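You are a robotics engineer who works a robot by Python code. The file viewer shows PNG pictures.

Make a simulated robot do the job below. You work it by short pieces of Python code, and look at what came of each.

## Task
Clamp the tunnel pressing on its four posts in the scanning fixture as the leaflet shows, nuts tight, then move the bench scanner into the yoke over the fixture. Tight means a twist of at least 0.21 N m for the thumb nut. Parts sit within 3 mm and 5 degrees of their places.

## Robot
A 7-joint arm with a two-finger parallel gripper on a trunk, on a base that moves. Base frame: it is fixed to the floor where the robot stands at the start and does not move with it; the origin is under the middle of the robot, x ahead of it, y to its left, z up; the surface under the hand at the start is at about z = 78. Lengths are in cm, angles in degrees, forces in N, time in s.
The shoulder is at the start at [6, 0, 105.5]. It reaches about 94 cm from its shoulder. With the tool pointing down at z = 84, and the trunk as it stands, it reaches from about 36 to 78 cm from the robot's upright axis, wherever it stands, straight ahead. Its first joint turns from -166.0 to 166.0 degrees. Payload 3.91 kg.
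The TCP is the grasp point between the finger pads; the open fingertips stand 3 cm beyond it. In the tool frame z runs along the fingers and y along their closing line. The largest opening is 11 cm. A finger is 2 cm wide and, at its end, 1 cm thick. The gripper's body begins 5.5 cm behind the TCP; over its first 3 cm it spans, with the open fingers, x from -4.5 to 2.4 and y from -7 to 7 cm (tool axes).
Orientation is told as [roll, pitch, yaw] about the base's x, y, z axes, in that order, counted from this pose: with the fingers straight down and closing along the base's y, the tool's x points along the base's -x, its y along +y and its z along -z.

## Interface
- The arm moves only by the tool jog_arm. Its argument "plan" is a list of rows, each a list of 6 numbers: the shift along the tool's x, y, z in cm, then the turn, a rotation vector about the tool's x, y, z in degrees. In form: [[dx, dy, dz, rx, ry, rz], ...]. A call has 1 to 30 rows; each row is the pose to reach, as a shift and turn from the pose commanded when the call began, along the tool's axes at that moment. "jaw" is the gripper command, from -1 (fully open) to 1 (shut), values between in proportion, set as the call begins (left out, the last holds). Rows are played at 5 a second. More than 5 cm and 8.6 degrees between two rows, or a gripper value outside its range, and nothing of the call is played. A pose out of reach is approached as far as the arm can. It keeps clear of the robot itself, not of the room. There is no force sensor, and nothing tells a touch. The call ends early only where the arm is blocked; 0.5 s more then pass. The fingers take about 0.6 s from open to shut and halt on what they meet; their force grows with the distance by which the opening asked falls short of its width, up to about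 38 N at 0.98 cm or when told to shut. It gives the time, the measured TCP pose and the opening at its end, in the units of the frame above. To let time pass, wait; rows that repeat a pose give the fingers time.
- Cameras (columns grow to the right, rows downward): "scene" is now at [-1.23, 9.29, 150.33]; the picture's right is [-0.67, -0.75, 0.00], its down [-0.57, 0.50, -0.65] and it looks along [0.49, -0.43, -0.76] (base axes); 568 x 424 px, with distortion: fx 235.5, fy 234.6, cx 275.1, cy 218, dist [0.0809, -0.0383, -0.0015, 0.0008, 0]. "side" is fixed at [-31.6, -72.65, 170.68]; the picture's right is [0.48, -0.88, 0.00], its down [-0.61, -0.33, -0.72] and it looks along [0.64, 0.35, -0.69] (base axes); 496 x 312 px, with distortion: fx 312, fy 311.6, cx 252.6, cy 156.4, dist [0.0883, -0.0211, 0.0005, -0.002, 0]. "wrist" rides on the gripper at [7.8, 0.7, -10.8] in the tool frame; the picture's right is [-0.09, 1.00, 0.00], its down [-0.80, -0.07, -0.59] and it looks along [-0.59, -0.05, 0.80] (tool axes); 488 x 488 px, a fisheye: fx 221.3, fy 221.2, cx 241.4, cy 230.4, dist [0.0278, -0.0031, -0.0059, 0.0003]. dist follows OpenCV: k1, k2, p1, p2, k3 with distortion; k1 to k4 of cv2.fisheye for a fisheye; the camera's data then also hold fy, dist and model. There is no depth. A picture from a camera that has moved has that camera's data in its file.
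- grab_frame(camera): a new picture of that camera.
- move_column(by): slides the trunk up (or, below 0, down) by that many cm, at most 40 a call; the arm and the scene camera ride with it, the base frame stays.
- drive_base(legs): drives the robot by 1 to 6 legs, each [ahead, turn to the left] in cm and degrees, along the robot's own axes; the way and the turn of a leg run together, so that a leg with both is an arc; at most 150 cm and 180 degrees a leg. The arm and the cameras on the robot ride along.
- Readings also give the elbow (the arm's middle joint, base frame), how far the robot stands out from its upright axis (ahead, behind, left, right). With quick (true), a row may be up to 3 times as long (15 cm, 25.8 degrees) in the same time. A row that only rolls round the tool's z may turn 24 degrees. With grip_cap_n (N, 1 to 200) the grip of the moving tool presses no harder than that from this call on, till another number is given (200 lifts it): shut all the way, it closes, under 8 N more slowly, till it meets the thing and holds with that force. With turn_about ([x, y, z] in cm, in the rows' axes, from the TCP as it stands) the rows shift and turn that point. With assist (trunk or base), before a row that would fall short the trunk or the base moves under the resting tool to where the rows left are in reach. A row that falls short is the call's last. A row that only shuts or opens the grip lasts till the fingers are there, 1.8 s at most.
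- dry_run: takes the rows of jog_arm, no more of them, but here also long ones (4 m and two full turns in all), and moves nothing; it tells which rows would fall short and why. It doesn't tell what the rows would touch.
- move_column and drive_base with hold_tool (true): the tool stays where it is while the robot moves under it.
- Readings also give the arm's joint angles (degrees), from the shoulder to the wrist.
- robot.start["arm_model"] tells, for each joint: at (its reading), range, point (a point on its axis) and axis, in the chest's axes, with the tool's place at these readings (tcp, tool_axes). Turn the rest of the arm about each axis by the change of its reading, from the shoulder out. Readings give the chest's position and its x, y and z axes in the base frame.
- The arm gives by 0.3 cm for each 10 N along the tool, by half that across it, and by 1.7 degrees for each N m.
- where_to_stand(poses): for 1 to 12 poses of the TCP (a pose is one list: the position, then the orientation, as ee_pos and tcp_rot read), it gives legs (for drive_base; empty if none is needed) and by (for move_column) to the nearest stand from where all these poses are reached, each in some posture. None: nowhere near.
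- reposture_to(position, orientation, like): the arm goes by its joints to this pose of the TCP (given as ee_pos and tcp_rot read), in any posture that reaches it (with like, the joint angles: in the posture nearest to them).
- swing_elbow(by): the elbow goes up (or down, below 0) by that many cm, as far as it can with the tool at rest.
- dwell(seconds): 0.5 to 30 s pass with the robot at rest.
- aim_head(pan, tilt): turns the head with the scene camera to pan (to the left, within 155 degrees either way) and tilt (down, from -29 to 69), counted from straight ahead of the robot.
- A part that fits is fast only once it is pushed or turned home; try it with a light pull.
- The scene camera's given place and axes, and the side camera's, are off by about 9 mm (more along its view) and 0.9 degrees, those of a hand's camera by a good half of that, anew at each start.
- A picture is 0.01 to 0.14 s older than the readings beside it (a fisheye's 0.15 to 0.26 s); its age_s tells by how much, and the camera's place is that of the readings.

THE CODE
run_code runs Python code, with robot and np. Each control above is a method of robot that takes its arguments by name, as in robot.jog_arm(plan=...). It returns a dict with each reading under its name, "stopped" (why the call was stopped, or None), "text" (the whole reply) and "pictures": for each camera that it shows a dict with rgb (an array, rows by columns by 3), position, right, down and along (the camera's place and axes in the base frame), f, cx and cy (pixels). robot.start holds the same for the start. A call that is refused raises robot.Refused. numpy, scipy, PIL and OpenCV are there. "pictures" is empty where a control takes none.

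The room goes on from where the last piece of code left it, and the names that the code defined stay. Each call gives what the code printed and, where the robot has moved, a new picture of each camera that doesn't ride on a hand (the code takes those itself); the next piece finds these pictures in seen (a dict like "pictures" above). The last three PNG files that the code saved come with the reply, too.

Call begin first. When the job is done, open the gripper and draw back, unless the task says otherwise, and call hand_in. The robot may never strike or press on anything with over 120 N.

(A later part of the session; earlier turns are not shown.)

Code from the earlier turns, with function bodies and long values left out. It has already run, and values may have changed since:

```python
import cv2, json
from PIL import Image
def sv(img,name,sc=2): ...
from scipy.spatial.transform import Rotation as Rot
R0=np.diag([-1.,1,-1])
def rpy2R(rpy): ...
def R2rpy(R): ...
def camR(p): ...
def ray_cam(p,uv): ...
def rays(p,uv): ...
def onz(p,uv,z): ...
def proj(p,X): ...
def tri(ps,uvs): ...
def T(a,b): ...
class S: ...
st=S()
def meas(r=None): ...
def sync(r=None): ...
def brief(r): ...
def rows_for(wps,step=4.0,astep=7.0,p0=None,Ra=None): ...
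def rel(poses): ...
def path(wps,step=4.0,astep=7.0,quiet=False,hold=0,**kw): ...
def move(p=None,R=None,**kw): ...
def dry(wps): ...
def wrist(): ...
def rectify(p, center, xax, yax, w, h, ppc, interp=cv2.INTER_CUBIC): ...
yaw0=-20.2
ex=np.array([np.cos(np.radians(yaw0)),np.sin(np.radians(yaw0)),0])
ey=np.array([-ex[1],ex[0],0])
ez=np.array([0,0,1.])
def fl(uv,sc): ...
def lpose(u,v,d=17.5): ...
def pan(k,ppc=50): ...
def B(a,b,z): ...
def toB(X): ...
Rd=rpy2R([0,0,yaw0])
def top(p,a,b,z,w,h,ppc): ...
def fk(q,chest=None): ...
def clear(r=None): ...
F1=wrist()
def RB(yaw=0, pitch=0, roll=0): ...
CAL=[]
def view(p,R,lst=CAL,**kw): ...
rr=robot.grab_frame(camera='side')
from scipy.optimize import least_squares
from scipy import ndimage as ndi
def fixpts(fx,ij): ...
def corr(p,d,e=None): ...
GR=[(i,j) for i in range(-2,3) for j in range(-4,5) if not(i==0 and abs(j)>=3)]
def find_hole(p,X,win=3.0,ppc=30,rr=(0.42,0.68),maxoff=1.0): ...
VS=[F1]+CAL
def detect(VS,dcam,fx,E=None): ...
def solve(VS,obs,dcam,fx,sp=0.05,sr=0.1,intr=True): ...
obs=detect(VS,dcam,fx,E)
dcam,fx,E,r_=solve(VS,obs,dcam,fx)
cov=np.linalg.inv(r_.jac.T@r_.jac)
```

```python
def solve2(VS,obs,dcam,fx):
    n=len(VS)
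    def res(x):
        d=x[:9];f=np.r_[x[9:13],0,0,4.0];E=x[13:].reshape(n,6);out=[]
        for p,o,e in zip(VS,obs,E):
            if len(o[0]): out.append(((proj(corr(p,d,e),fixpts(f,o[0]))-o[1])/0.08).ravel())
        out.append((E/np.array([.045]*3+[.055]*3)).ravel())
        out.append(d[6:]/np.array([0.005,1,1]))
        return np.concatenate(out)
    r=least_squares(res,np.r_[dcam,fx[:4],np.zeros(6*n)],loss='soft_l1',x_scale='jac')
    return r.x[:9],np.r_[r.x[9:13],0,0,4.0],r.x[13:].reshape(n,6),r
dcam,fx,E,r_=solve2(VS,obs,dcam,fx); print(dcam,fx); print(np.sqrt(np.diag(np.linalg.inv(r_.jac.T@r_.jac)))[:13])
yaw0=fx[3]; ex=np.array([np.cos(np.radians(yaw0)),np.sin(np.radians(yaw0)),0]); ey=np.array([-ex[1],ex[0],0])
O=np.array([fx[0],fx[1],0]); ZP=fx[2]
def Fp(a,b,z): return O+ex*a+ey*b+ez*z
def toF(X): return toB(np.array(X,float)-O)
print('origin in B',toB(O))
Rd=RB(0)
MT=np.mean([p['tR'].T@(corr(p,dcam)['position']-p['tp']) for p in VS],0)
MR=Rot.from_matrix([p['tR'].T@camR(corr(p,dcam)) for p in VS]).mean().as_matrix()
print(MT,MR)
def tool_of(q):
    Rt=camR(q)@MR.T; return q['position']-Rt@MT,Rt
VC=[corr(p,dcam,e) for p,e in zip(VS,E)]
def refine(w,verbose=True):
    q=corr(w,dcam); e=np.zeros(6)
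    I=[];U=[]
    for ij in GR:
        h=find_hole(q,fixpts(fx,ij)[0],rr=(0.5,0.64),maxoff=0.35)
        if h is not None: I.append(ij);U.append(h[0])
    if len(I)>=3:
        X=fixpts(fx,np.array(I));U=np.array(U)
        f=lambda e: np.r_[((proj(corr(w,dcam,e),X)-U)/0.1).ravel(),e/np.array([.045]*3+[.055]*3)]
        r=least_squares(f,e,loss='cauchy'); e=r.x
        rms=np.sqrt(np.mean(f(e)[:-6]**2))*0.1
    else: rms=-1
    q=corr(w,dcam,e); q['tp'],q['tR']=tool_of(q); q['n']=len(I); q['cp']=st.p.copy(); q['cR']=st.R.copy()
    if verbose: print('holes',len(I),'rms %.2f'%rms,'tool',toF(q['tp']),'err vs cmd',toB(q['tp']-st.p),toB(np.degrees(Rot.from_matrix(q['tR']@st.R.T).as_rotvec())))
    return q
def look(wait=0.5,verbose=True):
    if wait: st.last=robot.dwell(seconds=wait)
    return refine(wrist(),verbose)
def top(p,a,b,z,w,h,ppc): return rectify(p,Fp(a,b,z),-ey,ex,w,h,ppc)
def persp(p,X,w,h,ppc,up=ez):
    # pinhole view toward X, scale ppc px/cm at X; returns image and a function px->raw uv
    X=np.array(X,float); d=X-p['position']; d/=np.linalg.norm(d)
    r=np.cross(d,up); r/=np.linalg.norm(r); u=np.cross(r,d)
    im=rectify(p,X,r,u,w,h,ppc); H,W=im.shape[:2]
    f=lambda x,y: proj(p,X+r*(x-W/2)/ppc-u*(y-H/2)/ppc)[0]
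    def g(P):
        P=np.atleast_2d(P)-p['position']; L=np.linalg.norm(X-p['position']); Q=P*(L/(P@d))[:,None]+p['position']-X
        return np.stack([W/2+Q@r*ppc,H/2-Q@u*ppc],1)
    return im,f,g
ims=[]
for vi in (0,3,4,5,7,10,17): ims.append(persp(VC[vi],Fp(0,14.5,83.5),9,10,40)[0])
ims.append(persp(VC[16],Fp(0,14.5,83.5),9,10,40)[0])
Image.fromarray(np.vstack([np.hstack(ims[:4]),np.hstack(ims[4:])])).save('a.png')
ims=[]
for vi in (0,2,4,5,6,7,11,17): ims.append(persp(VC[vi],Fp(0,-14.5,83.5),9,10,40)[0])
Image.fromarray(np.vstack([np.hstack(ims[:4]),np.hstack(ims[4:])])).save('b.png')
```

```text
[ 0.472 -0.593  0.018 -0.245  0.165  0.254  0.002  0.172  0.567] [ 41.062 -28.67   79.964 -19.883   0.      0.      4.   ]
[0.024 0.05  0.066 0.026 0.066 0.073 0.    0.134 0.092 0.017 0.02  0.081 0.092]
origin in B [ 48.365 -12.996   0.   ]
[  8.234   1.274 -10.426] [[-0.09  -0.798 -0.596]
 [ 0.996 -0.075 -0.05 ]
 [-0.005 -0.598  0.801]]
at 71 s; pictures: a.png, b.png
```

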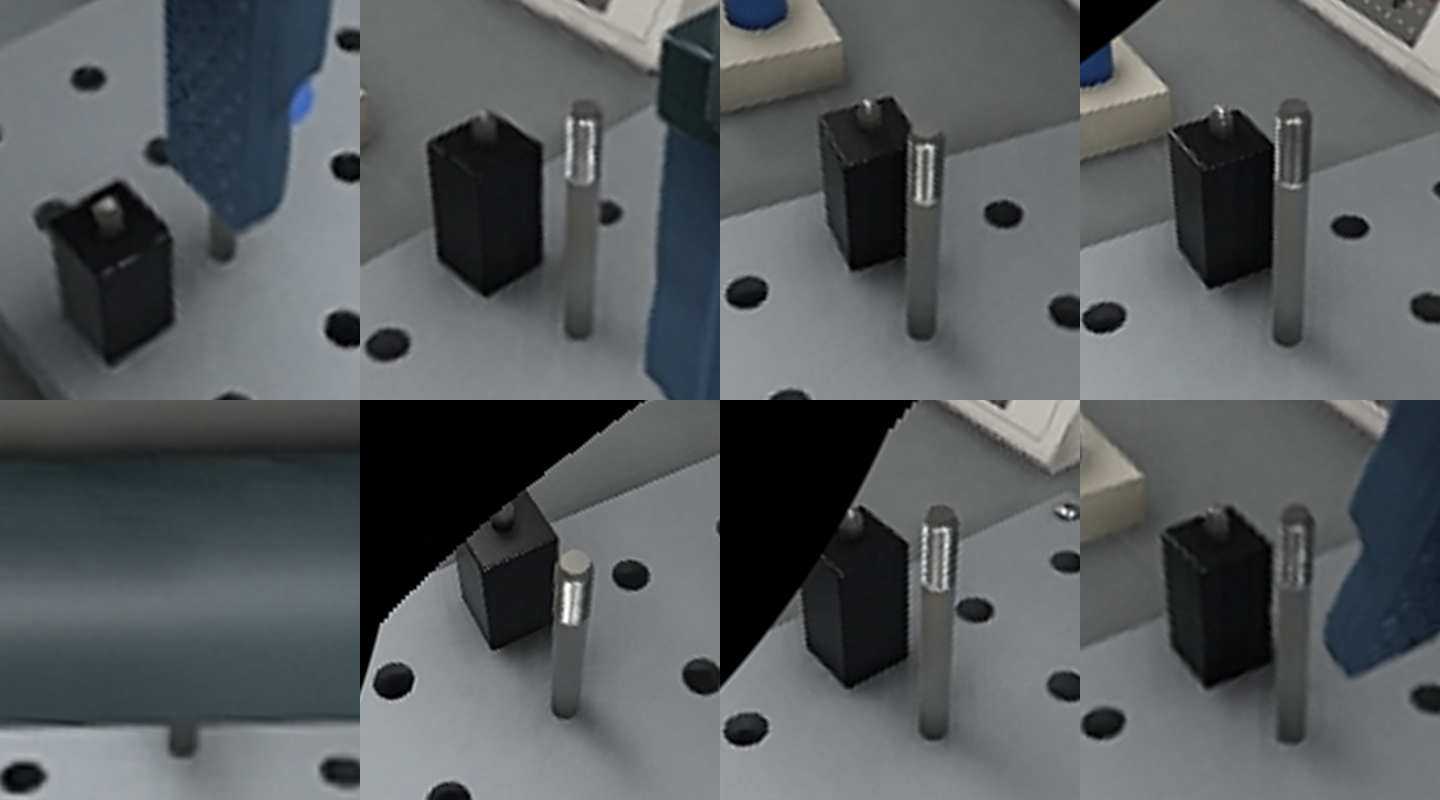

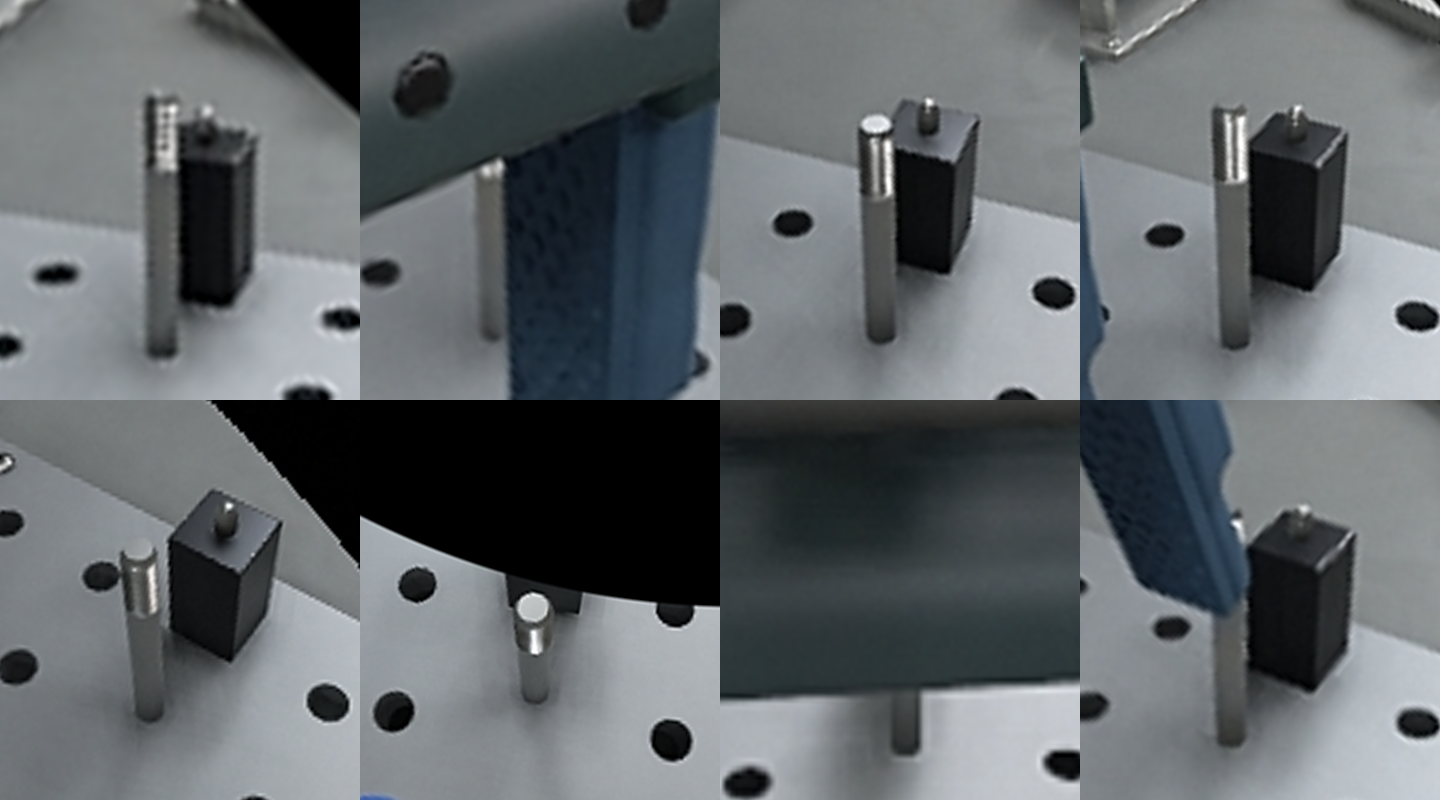

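```python
def triP(X,items,w=9,h=10,ppc=40):
    ps=[];uv=[]
    for v,(x,y) in items:
        f=persp(v,X,w,h,ppc)[1]; ps.append(v); uv.append(f(x,y))
    P,e=tri(ps,uv); return toF(P),np.round(e,2)
XL=Fp(0,14.5,83.5);XR=Fp(0,-14.5,83.5)
print('studL top',triP(XL,[(VC[3],(585-360,108)),(VC[4],(927-720,129)),(VC[5],(1293-1080,107)),(VC[10],(575-360,562-400)),(VC[17],(941-720,514-400)),(VC[16],(1297-1080,514-400))]))
print('studL thr',triP(XL,[(VC[3],(582-360,178)),(VC[4],(925-720,198)),(VC[5],(1292-1080,181)),(VC[10],(571-360,615-400)),(VC[17],(938-720,585-400))]))
print('pinL tip',triP(XL,[(VC[0],(105,203)),(VC[3],(484-360,113)),(VC[4],(869-720,100)),(VC[5],(1221-1080,108)),(VC[16],(1215-1080,510-400))]))
print('blockL corner',triP(XL,[(VC[3],(483-360,184)),(VC[4],(850-720,157)),(VC[5],(1207-1080,168)),(VC[10],(484-360,567-400)),(VC[16],(1203-1080,572-400))]))
print('studR top',triP(XR,[(VC[4],(876-720,124)),(VC[5],(1229-1080,109)),(VC[6],(138,551-400)),(VC[7],(532-360,607-400))]))
print('pinR tip',triP(XR,[(VC[4],(928-720,100)),(VC[5],(1297-1080,107)),(VC[6],(226,505-400)),(VC[17],(1302-1080,508-400))]))
print('blockR corner',triP(XR,[(VC[4],(953-720,163)),(VC[5],(1317-1080,168)),(VC[6],(235,572-400)),(VC[17],(1318-1080,572-400))]))
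move(Fp(-9,0,91),Rd); move(Fp(-9,22,91),Rd)
TV=[]
for a,b,z,y in [(-2,29,92,0),(2,36,91,0),(2,44,91,0),(-3,50,92,0),(-6,42,89,0),(-2,40,92,60),(-2,40,92,-60)]:
    view(Fp(a,b,z),RB(y),TV)
TC=[refine(w) for w in TV]
Image.fromarray(top(TC[1],-3,40,79.5,30,20,45)).save('a.png')
Image.fromarray(top(TC[4],-3,40,79.5,30,20,45)).save('b.png')
```

```text
studL top (array([ 0.029, 13.067, 86.929]), array([0.09, 0.28, 0.25, 0.27, 0.  , 0.17]))
studL thr (array([-0.02 , 12.996, 85.03 ]), array([0.4 , 0.44, 0.4 , 0.26, 0.22]))
pinL tip (array([ 0.037, 16.661, 85.019]), array([0.19, 0.16, 0.43, 0.03, 0.57]))
blockL corner (array([-0.876, 15.75 , 83.959]), array([1.73, 2.07, 0.57, 0.76, 0.35]))
studR top (array([  0.019, -13.043,  86.878]), array([0.84, 0.78, 0.43, 0.28]))
pinR tip (array([ -0.004, -16.575,  85.117]), array([0.33, 0.32, 0.4 , 0.2 ]))
blockR corner (array([ -0.975, -15.659,  84.053]), array([0.27, 0.57, 1.4 , 0.47]))
t 71.4 pos [32.58, -25.49, 91.07] rot [0.0, -0.2, -19.6] open 10.98 q [58.1, -3.4, 13.5, 99.6, 0.9, 83.5, -25.2] stop None
t 72.9 pos [39.98, -5.03, 91.04] rot [-0.2, -0.2, -19.6] open 10.98 q [47.8, -8.7, 34.5, 103.5, 4.7, 83.7, 5.5] stop None
[46.443 16.041 91.82 ] err [ 0.086  0.008 -0.18 ] [-0.195 -0.249  0.283] clear [25.2 21.4 23.9] q [38.6, 8.2, 43.0, 87.4, -5.7, 86.5, 24.1] [-0.05, 0.03, 73.52]
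[50.43  23.098 90.83 ] err [ 0.094  0.066 -0.17 ] [-0.195 -0.249  0.283] clear [22.2 22.2 31. ] q [27.2, 20.9, 46.2, 75.7, -15.0, 89.4, 36.8] [-0.05, 0.04, 73.51]
[50.346 30.947 90.88 ] err [-0.037 -0.047 -0.12 ] [-0.195 -0.249  0.283] clear [25.3 25.3 38.7] q [14.0, 27.8, 44.9, 66.1, -19.4, 93.2, 45.8] [-0.05, 0.04, 73.51]
[45.339 36.942 91.82 ] err [-0.046 -0.05  -0.18 ] [-0.195 -0.249  0.283] clear [29.  29.6 44.5] q [5.5, 27.2, 44.8, 65.2, -19.0, 94.5, 54.0] [-0.05, 0.04, 73.51]
[42.466 29.065 88.8  ] err [ 0.116  0.023 -0.2  ] [-0.068 -0.188  0.283] clear [28.3 28.3 37.4] q [22.4, 13.7, 47.7, 87.5, -10.3, 83.2, 45.3] [-0.09, 0.05, 73.42]
[46.358 26.921 92.08 ] err [-0.035 -0.076  0.08 ] [-0.217 -0.052 -0.117] clear [24.1 24.1 34.7] q [29.1, 20.5, 57.1, 77.7, -17.3, 90.9, -14.0] [-0.05, 0.03, 73.6]
[46.397 27.105 91.97 ] err [ 0.065  0.084 -0.03 ] [-0.232  0.162  0.083] clear [26.5 26.5 34.7] q [15.3, 16.2, 35.8, 77.3, -9.6, 89.6, 99.3] [-0.05, 0.03, 73.55]
holes 31 rms 0.06 tool [-1.97 29.1  91.96] err vs cmd [  0.03 -10.9   -0.04] [-0.149 -0.063 60.365]
holes 21 rms 0.05 tool [ 2.056 36.115 90.956] err vs cmd [ 4.056 -3.885 -1.044] [-0.16  -0.013 60.336]
holes 11 rms 0.06 tool [ 1.96  44.011 90.979] err vs cmd [ 3.96   4.011 -1.021] [-0.149 -0.092 60.362]
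holes 10 rms 0.06 tool [-3.036 50.037 91.963] err vs cmd [-1.036 10.037 -0.037] [-0.119 -0.028 60.292]
holes 18 rms 0.05 tool [-5.973 42.035 88.843] err vs cmd [-3.973  2.035 -3.157] [-0.208 -0.018 60.36 ]
holes 0 rms -1.00 tool [-2.043 40.033 92.064] err vs cmd [-0.043  0.033  0.064] [ -0.244   0.141 119.959]
holes 0 rms -1.00 tool [-2.083 40.052 91.999] err vs cmd [-0.083  0.052 -0.001] [-0.266  0.032  0.196]
at 88 s; pictures: scene, side, a.png, b.png
```

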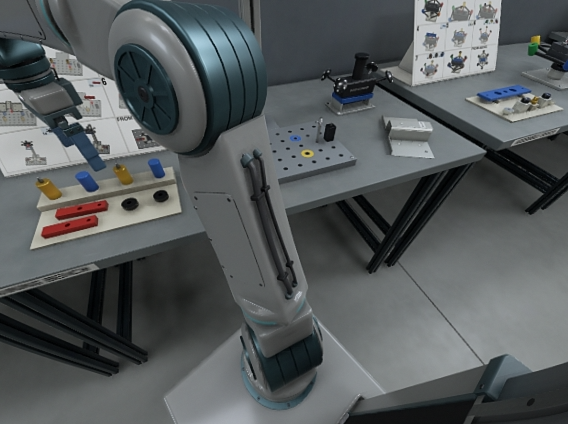

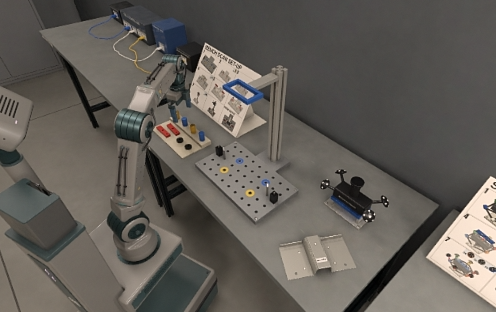

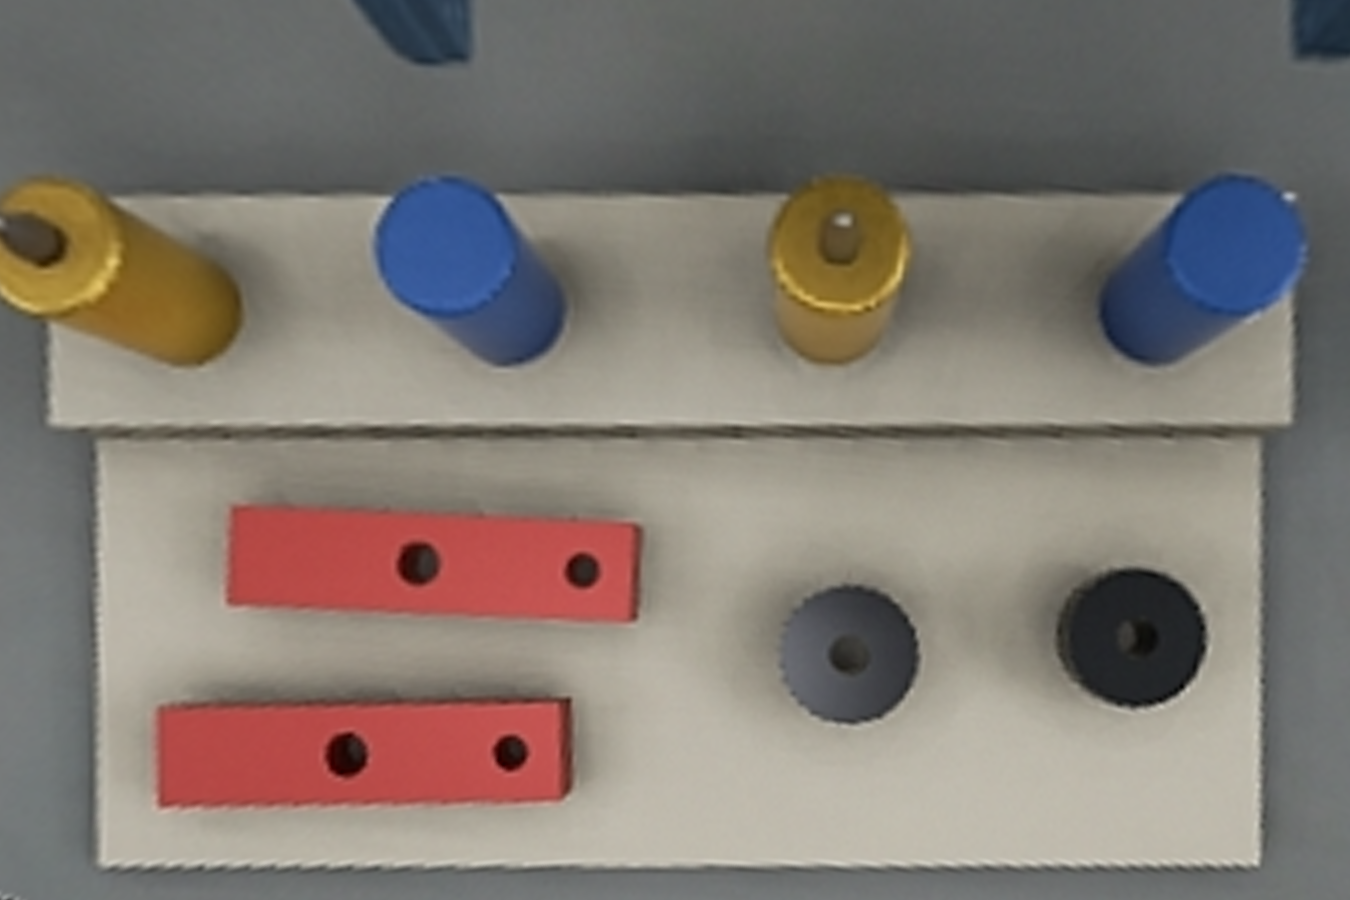

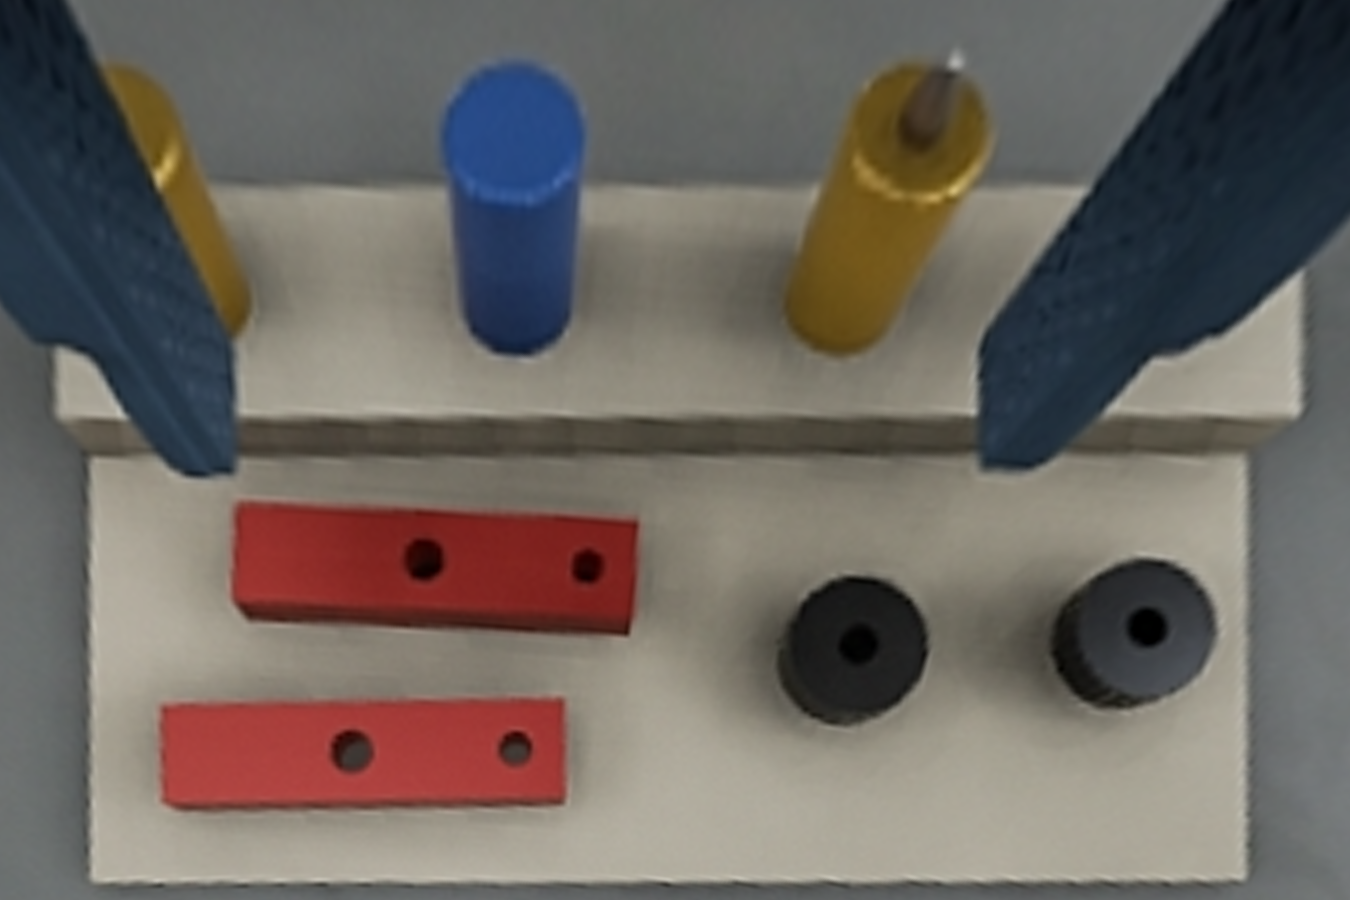

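```python
def seg(A,Bq,n=12,trim=0.08):
    A=np.array(A,float);Bq=np.array(Bq,float);t=np.linspace(trim,1-trim,n)[:,None]
    return A+(Bq-A)*t, np.tile((Bq-A)/np.linalg.norm(Bq-A),(n,1))
def arc(C,r,a0=0,a1=2*np.pi,n=24,Rm=np.eye(3)):
    t=a0+(a1-a0)*(np.arange(n)+0.5)/n
    return np.array(C)+r*np.c_[np.cos(t),np.sin(t),0*t]@Rm.T, np.c_[-np.sin(t),np.cos(t),0*t]@Rm.T
def cyl(C,r,h,v,topfull=True,bottom=True,Rm=np.eye(3),sides=True):
    # C = centre of the top face
    d=Rm.T@(v['position']-C); ph=np.arctan2(d[1],d[0]); D=np.hypot(d[0],d[1]); out=[]
    al=np.arccos(min(1,r/D))
    out.append(arc(C,r,ph,ph+2*np.pi,28,Rm) if topfull else arc(C,r,ph+al,ph+2*np.pi-al,16,Rm))
    ax=Rm[:,2]
    if bottom: out.append(arc(C-ax*h,r,ph-al,ph+al,12,Rm))
    if sides:
        for sg in(1,-1):
            P=C+r*Rm@np.array([np.cos(ph+sg*al),np.sin(ph+sg*al),0]); out.append(seg(P,P-ax*h,10))
    return out
def cat(l): return np.vstack([a for a,b in l]),np.vstack([b for a,b in l])
def fit_edges(model,x0,views,search=(4,2.5,1.5,1.2),prior=None,thr=6,mask=None,verbose=True,feat=None):
    x=np.array(x0,float); x0=x.copy()
    for sr in search:
        data=[]
        for v in views:
            P,Tn=cat(model(x,v)); u=proj(v,P); t=proj(v,P+Tn*0.02)-u; t/=np.linalg.norm(t,axis=1,keepdims=True)+1e-12; nn=np.c_[-t[:,1],t[:,0]]
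            ss=np.arange(-sr-0.75,sr+0.76,0.125)
            pts=(u[:,None]+nn[:,None]*ss[None,:,None])
            img=v['rgb'].astype(np.float32) if feat is None else feat(v['rgb'].astype(np.float32))
            if img.ndim==2: img=img[...,None]
            prof=0
            for o in(-0.7,0,0.7):
                q=pts+t[:,None]*o
                prof=prof+np.stack([ndi.map_coordinates(img[...,c],[q[...,1],q[...,0]],order=3,mode='nearest') for c in range(img.shape[2])],-1)/3
            g=np.linalg.norm(prof[:,8:]-prof[:,:-8],axis=2); sg=ss[4:-4]
            k=(g*np.exp(-0.5*(sg/(1.5*sr))**2)).argmax(1); ar=np.arange(len(k))
            ok=(g[ar,k]>thr)&(k>0)&(k<len(sg)-1)&(np.hypot(u[:,0]-v['cx'],u[:,1]-v['cy'])<245)&(u.min(1)>3)&(u.max(1)<484)
            if mask is not None:
                m=mask(v); ok&=~m[np.clip(u[:,1].round().astype(int),0,487),np.clip(u[:,0].round().astype(int),0,487)]
            data.append((u+nn*sg[k][:,None],nn,ok))
        def res(y):
            o=[(((proj(v,cat(model(y,v))[0])-d[0])*d[1]).sum(1))[d[2]]/0.3 for v,d in zip(views,data)]
            if prior is not None: o.append((y-x0)/np.array(prior))
            return np.concatenate(o)
        r=least_squares(res,x,loss='cauchy'); x=r.x
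    rs=res(x)*0.3
    if verbose: print('fit',x,'n',len(rs),'mad %.2f'%np.median(np.abs(rs)))
    return x
def overlay(v,X,parts,w=8,h=8,ppc=45,col=(0,255,0)):
    im,f,g=persp(v,X,w,h,ppc); im=im.copy()
    for x,y in g(cat(parts)[0]): cv2.circle(im,(int(round(x)),int(round(y))),1,col,-1)
    return im
def sheet(ims,nc,name):
    while len(ims)%nc: ims.append(np.zeros_like(ims[0]))
    Image.fromarray(np.vstack([np.hstack(ims[i:i+nc]) for i in range(0,len(ims),nc)])).save(name)
def triT(items,a=-3,b=40,z=79.5,w=30,h=20,ppc=45):
    ps=[];uv=[]
    for v,(x,y) in items:
        ps.append(v); uv.append(proj(v,Fp(a-(y-h*ppc/2)/ppc,b-(x-w*ppc/2)/ppc,z))[0])
    P,e=tri(ps,uv); return toF(P),np.round(e,2)
for n,a,b in [('blue2',(446,245),(514,130)),('yel1',(840,243),(921,130)),('ytip',(843,217),(956,57)),('nut',(849,654),(857,644)),('nut',(1138,637),(1148,627)),('h1',(418,563),(423,560)),('h2',(582,570),(587,566)),('h3',(346,755),(351,751)),('h4',(510,752),(515,748)),('rack',(1292,424),(1300,414)),('tray',(98,865),(91,882))]:
    print(n,triT([(TC[1],a),(TC[4],b)]))
pm=lambda x,v: cyl(Fp(x[0],x[1],x[2]),x[3],x[4],v)
POST={}
ims=[]
for n,b in [('Y2',50.8),('B2',43.6),('Y1',36.5),('B1',29.3)]:
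    x=fit_edges(pm,[0.1,b,84.0,1.2,4.0],TC,prior=[1,1,1,0.3,0.5]); POST[n]=x
    ims+=[overlay(v,Fp(x[0],x[1],82.5),pm(x,v),6,7,40) for v in (TC[0],TC[1],TC[3],TC[4],TC[5],TC[6])]
sheet(ims,6,'a.png')
```

```text
blue2 (array([-0.026, 43.514, 83.954]), array([0.02, 0.02]))
yel1 (array([-0.002, 36.523, 83.946]), array([0.3 , 0.26]))
ytip (array([-0.029, 36.533, 85.217]), array([0.33, 0.27]))
nut (array([-7.502, 36.162, 80.049]), array([0.03, 0.03]))
nut (array([-7.139, 29.901, 80.073]), array([0.13, 0.12]))
h1 (array([-5.533, 45.595, 79.739]), array([0.29, 0.29]))
h2 (array([-5.685, 41.99 , 79.774]), array([0.22, 0.21]))
h3 (array([-9.742, 47.162, 79.784]), array([0.23, 0.24]))
h4 (array([-9.676, 43.568, 79.783]), array([0.22, 0.23]))
rack (array([-2.508, 26.546, 80.003]), array([0.02, 0.02]))
tray (array([-12.504,  53.49 ,  78.513]), array([0.27, 0.3 ]))
fit [-0.029 50.547 83.916  1.215  3.924] n 406 mad 0.24
fit [-0.037 43.537 83.92   1.221  3.891] n 425 mad 0.19
fit [-0.018 36.535 83.932  1.198  3.975] n 411 mad 0.25
fit [-0.011 29.514 83.947  1.213  3.942] n 379 mad 0.21
at 88 s; pictures: a.png
```

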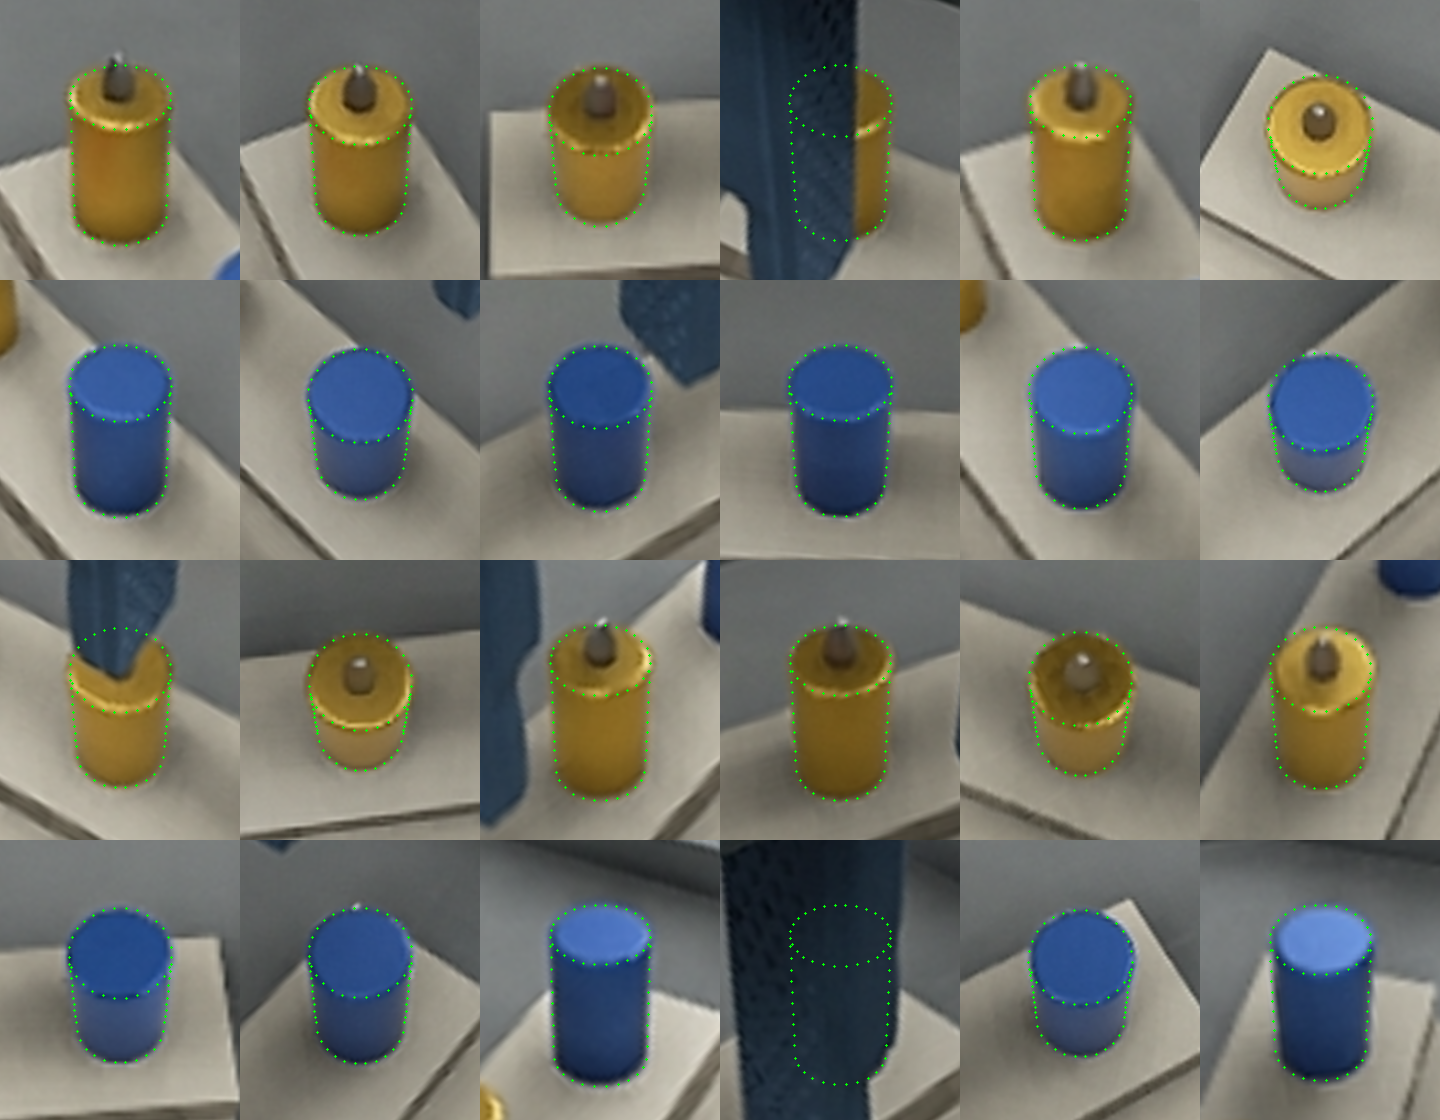

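```python
def jw(w): return float(np.clip(1-2*w/11.0,-1,1))
def grip(w=None,cap=None,n=3):
    kw={} if cap is None else {'grip_cap_n':cap}
    r=robot.jog_arm(plan=[[0,0,0,0,0,0]]*n,jaw=1.0 if w is None else jw(w),**kw); st.last=r; brief(r); return r
def servo(p,R,tol=0.025,atol=0.15,it=4,verbose=True):
    p=np.array(p,float)
    for i in range(it+1):
        q=look(verbose=False); e=p-q['tp']; Re=R@q['tR'].T; er=np.degrees(Rot.from_matrix(Re).as_rotvec())
        if verbose: print(' servo n',q['n'],'miss',toB(e),toB(er))
        if (np.linalg.norm(e[:2])<tol and abs(e[2])<2.5*tol and np.linalg.norm(er)<atol) or i==it: break
        r=move(st.p+e,Re@st.R,quiet=True)
        if r['stopped']: break
    return q
def shift(da=0,db=0,dz=0,**kw): return move(st.p+ex*da+ey*db+ez*dz,**kw)
def fingers(v,op):
    out=[]
    for sg in(1,-1):
        c=lambda x,y,z: v['tp']+v['tR']@np.array([x,y,z])
        y0=sg*op/2;y1=sg*(op/2+1)
        out+=[seg(c(1,y0,3),c(1,y0,-2),20,0),seg(c(-1,y0,3),c(-1,y0,-2),20,0),seg(c(1,y0,3),c(-1,y0,3),8,0),seg(c(1,y0,3),c(1,y1,3),5,0)]
    return out
move(Fp(-0.02,36.53,90),Rd,jaw=jw(4.4))
q=servo(Fp(-0.02,36.53,90),Rd)
print(st.last['opening'])
Image.fromarray(overlay(q,q['tp']+q['tR'][:,2]*2,fingers(q,st.last['opening']),12,12,80)).save('a.png')
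```

```text
t 90.1 pos [53.4, 5.64, 89.92] rot [-0.1, -0.1, -19.7] open 4.45 q [27.0, 17.4, 44.8, 81.2, -12.5, 86.2, 36.9] stop None
 servo n 20 miss [-0.055 -0.046  0.094] [ 0.24   0.159 -0.148]
 servo n 20 miss [ 0.072 -0.009 -0.12 ] [ 0.052 -0.337 -0.097]
 servo n 19 miss [-0.028 -0.044 -0.009] [-0.235  0.374 -0.087]
 servo n 19 miss [-0.018  0.007  0.001] [0.255 0.125 0.413]
 servo n 20 miss [ 0.007 -0.028 -0.039] [ 0.023 -0.311 -0.114]
4.45
at 95 s; pictures: scene, side, a.png
```

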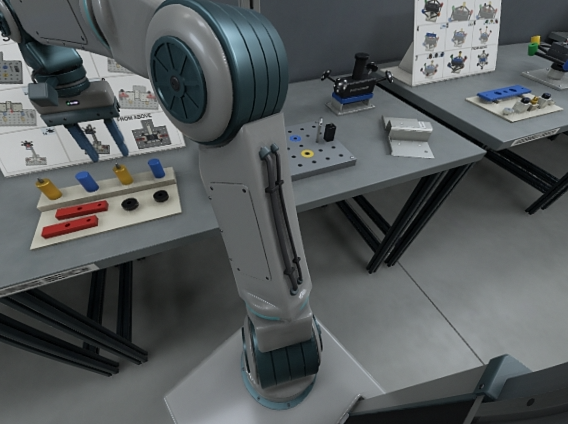

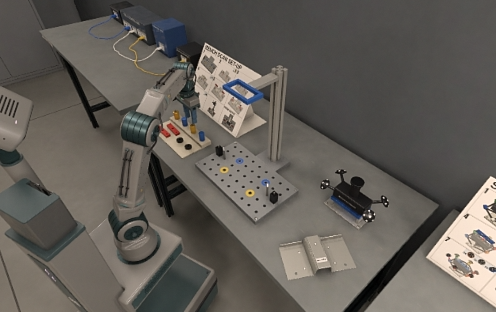

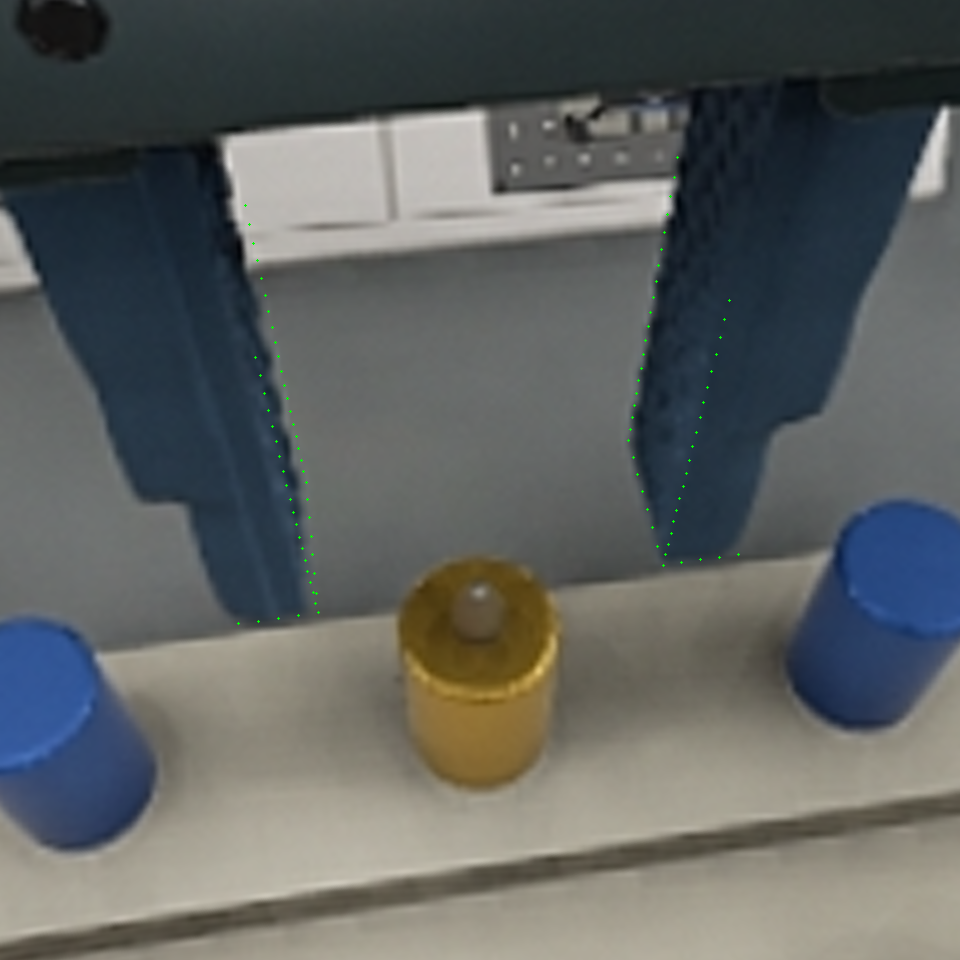

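```python
def servo(p,R,tol=0.03,atol=0.4,it=4,verbose=True,g=0.75,off=np.zeros(3),ztol=0.08):
    # off: the point (tool axes) that is to be brought to p
    p=np.array(p,float)
    for i in range(it+1):
        q=look(verbose=False); e=p-(q['tp']+q['tR']@off); rv=Rot.from_matrix(R@q['tR'].T).as_rotvec(); er=np.degrees(rv)
        if verbose: print(' servo n',q['n'],'miss',toB(e),toB(er))
        aok=np.linalg.norm(er)<atol
        if (np.linalg.norm(e[:2])<tol and abs(e[2])<ztol and aok) or i==it: break
        Re=np.eye(3) if aok else Rot.from_rotvec(rv*0.5).as_matrix()
        o=st.R@off
        r=move(st.p+g*e+o-Re@o,Re@st.R,quiet=True)
        if r['stopped']: break
    return q
shift(dz=-5.7,step=1.5)
q=servo(Fp(-0.02,36.53,84.2),Rd)
grip(None,cap=30)
q1=look()
shift(dz=1.0,step=0.3); q2=look()
shift(dz=3.0,step=0.6); q3=look()
sheet([persp(v,v['tp']+v['tR'][:,2]*2.5,8,9,60)[0] for v in (q1,q2,q3)],3,'a.png')
```

```text
t 95.8 pos [53.59, 5.7, 84.24] rot [0.0, 0.3, -19.8] open 4.45 q [27.1, 18.1, 43.4, 89.6, -12.5, 77.6, 37.5] stop None
 servo n 7 miss [ 0.011  0.04  -0.066] [ 0.012 -0.221 -0.154]
 servo n 7 miss [ 0.015  0.034 -0.077] [ 0.013 -0.22  -0.163]
 servo n 3 miss [-0.029  0.014  0.041] [ 0.025 -0.282 -0.1  ]
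 servo n 3 miss [-0.029  0.015  0.038] [ 0.026 -0.279 -0.099]
 servo n 9 miss [ 0.094 -0.033 -0.052] [ 0.052 -0.261 -0.142]
t 100.9 pos [53.46, 5.83, 84.19] rot [0.0, 0.2, -19.8] open 2.46 q [27.1, 18.0, 43.5, 89.7, -12.4, 77.5, 37.5] stop None
holes 9 rms 0.04 tool [-0.103 36.555 84.239] err vs cmd [-0.031  0.04   0.02 ] [-0.388 -0.049  0.034]
t 102.5 pos [53.58, 5.69, 85.21] rot [-0.1, 0.2, -19.8] open 2.46 q [26.9, 17.8, 43.4, 88.3, -12.3, 79.1, 37.3] stop None
holes 11 rms 0.09 tool [-0.025 36.56  85.2  ] err vs cmd [ 0.047  0.045 -0.018] [-0.357 -0.03   0.058]
t 104.4 pos [53.43, 5.77, 88.12] rot [-0.1, 0.3, -19.8] open 2.46 q [26.3, 17.3, 43.2, 83.8, -11.7, 83.7, 36.8] stop None
holes 16 rms 0.05 tool [-0.045 36.6   88.182] err vs cmd [ 0.027  0.085 -0.036] [-0.423  0.034  0.031]
at 105 s; pictures: scene, side, a.png
```

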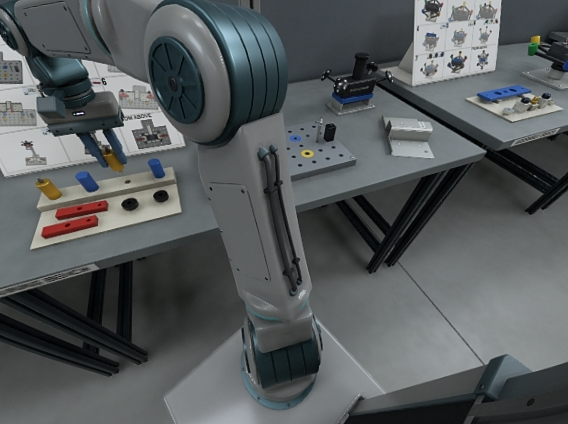

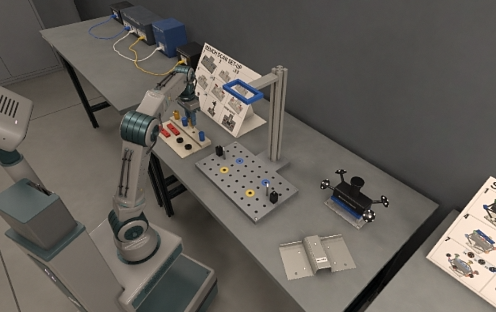

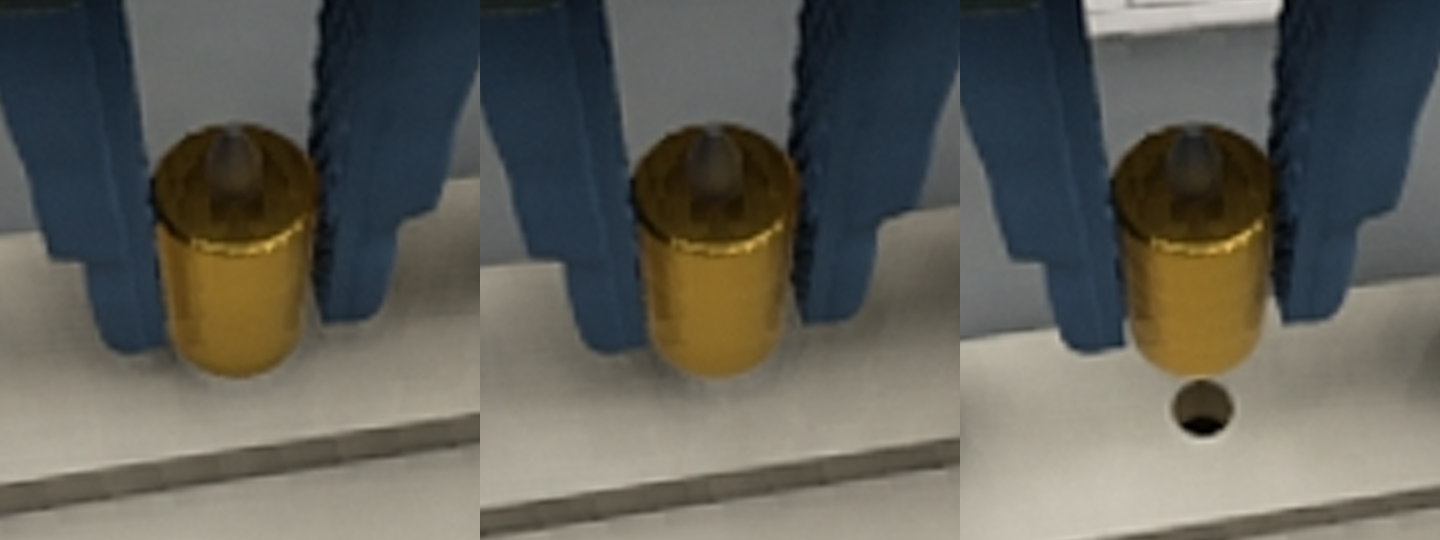

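```python
FL=np.diag([1.,-1,-1])
def inhand_post(x,v):
    Rm=v['tR']@Rot.from_euler('y',x[3],degrees=True).as_matrix()@FL
    Cb=v['tp']+v['tR']@np.array(x[:3])   # bottom face centre
    return cyl(Cb+Rm[:,2]*3.95,1.2,3.95,v,Rm=Rm)
def off_from_grasp(q,P): return q['tR'].T@(P-q['tp'])
o0=off_from_grasp(q1,Fp(-0.018,36.535,ZP)); print(o0)
xh=fit_edges(inhand_post,np.r_[o0,0],[q2,q3],search=(2,1.5,1.2),prior=[0.3,0.3,0.03,1.0])
path([(Fp(-0.02,36.53,90.5),Rd),(Fp(-7,30,90.5),Rd),(Fp(-7,-8,90.5),Rd),(Fp(-4,-8,88),Rd)]); print(clear())
q=servo(Fp(-4,-8,ZP+2.3),Rd,off=xh[:3])
xh2=fit_edges(inhand_post,xh,[q],search=(2,1.5,1.2),prior=[0.3,0.3,0.03,1.0])
sheet([overlay(v,v['tp']+v['tR'][:,2]*3.5,inhand_post(xh,v)+[arc(Fp(-4,-8,ZP),0.57)],8,9,80) for v in (q3,q)],2,'a.png')
rr=robot.grab_frame(camera='side'); sv(rr['pictures']['side']['rgb'][140:230,200:310],'b.png',8)
```

```text
[-0.105 -0.015  4.274]
fit [-0.041  0.089  4.156 -0.717] n 120 mad 0.25
t 108.4 pos [34.73, -34.93, 88.29] rot [-0.3, -0.2, -19.8] open 2.46 q [62.3, 9.6, 13.7, 89.6, -2.5, 80.8, -28.5] stop None
[22.5  8.9  9. ]
 servo n 33 miss [-0.143 -0.079 -1.77 ] [ 0.205  0.184 -0.08 ]
 servo n 31 miss [ 0.004  0.018 -0.459] [ 0.208  0.188 -0.076]
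 servo n 28 miss [-0.004  0.024 -0.091] [ 0.197  0.188 -0.071]
 servo n 28 miss [-0.054 -0.066 -0.019] [ 0.18   0.195 -0.08 ]
 servo n 28 miss [-0.022  0.033  0.043] [ 0.201  0.194 -0.078]
fit [-0.005  0.097  4.152  0.055] n 60 mad 0.23
at 113 s; pictures: scene, side, a.png, b.png
```

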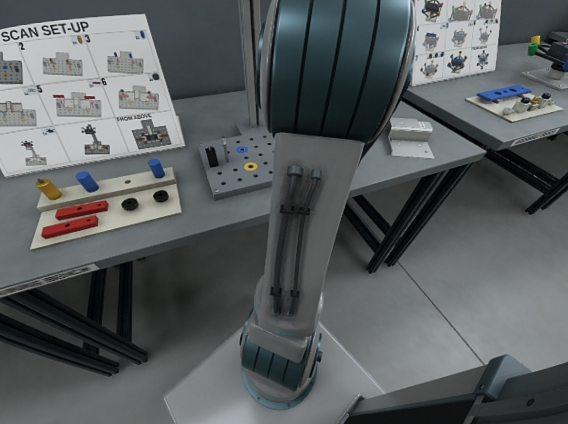

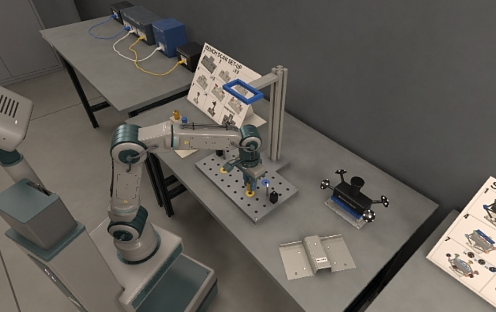

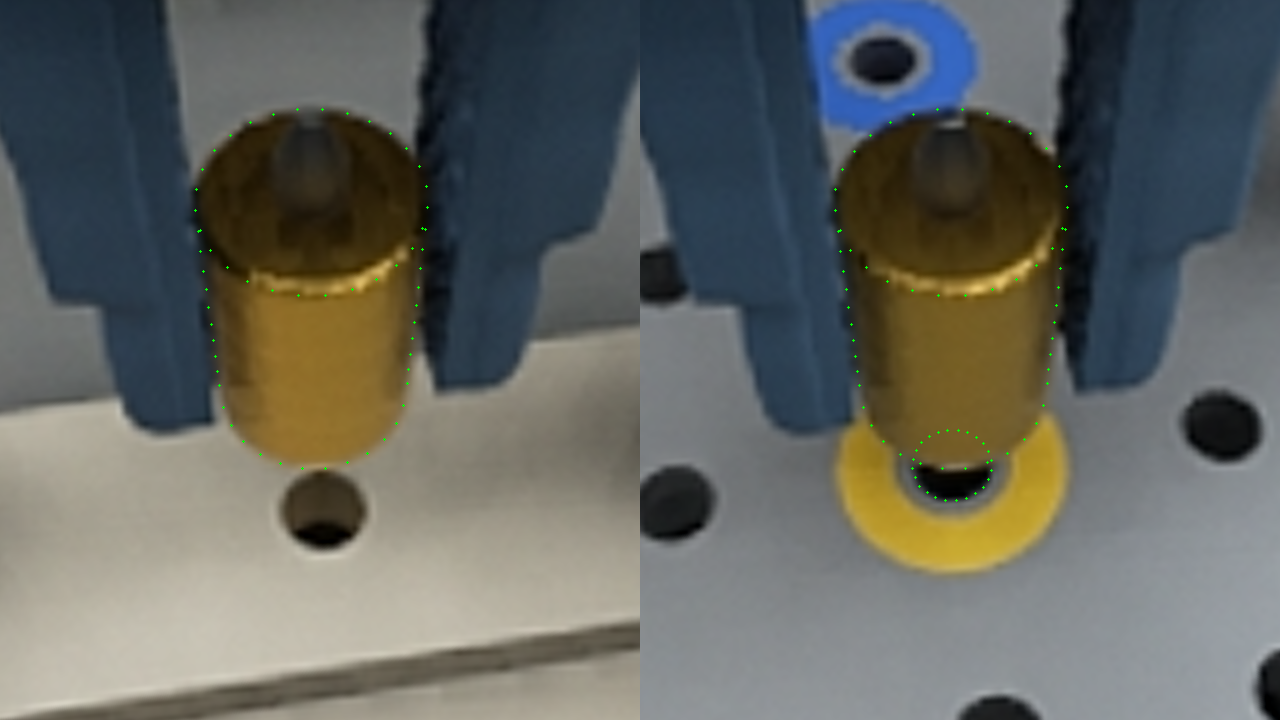

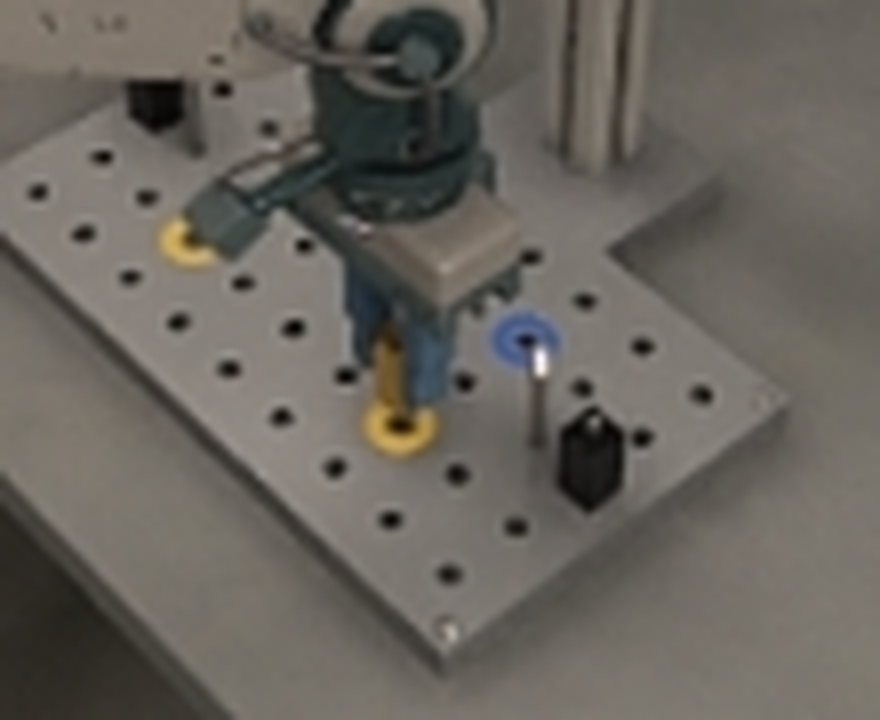

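```python
offp=np.array([-0.08,0.085,4.23])
def ptF(q,off): return toF(q['tp']+q['tR']@off)
def down(dzs,off,step=0.25):
    out=[]
    for dz in dzs:
        r=shift(dz=dz,step=step,quiet=True); q=look(verbose=False); out.append(q)
        print('n',q['n'],'pt',ptF(q,off),'err',toB(q['tp']-st.p),'ang',toB(np.degrees(Rot.from_matrix(q['tR']@st.R.T).as_rotvec())),'open',st.last['opening'],r['stopped'])
        if r['stopped'] or (q['tp']-st.p)[2]>0.45: break
    return out
q=servo(Fp(-4,-8,ZP+1.8),Rd,off=offp,it=3)
qs=down([-0.4,-0.4,-0.4,-0.3,-0.3],offp)
sheet([persp(v,v['tp']+v['tR'][:,2]*3.5,7,8,40)[0] for v in qs],5,'a.png')
```

```text
servo n 28 miss [-0.063  0.037 -0.386] [ 0.198  0.18  -0.078]
 servo n 28 miss [ 0.021  0.008 -0.115] [ 0.197  0.175 -0.078]
 servo n 28 miss [-0.001  0.018  0.02 ] [ 0.2    0.196 -0.062]
n 27 pt [-4.018 -7.996 81.335] err [ 0.067 -0.026  0.095] ang [-0.168 -0.19   0.078] open 2.46 None
n 27 pt [-4.008 -7.997 80.942] err [ 0.077 -0.025  0.103] ang [-0.177 -0.184  0.075] open 2.46 None
n 28 pt [-4.    -7.997 80.492] err [ 0.087 -0.027  0.052] ang [-0.158 -0.165  0.091] open 2.46 None
n 27 pt [-4.004 -7.996 80.224] err [ 0.081 -0.023  0.084] ang [-0.195 -0.183  0.062] open 2.46 None
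n 27 pt [-4.005 -7.999 79.989] err [ 0.082 -0.027  0.149] ang [-0.185 -0.156  0.064] open 2.46 None
at 121 s; pictures: scene, side, a.png
```

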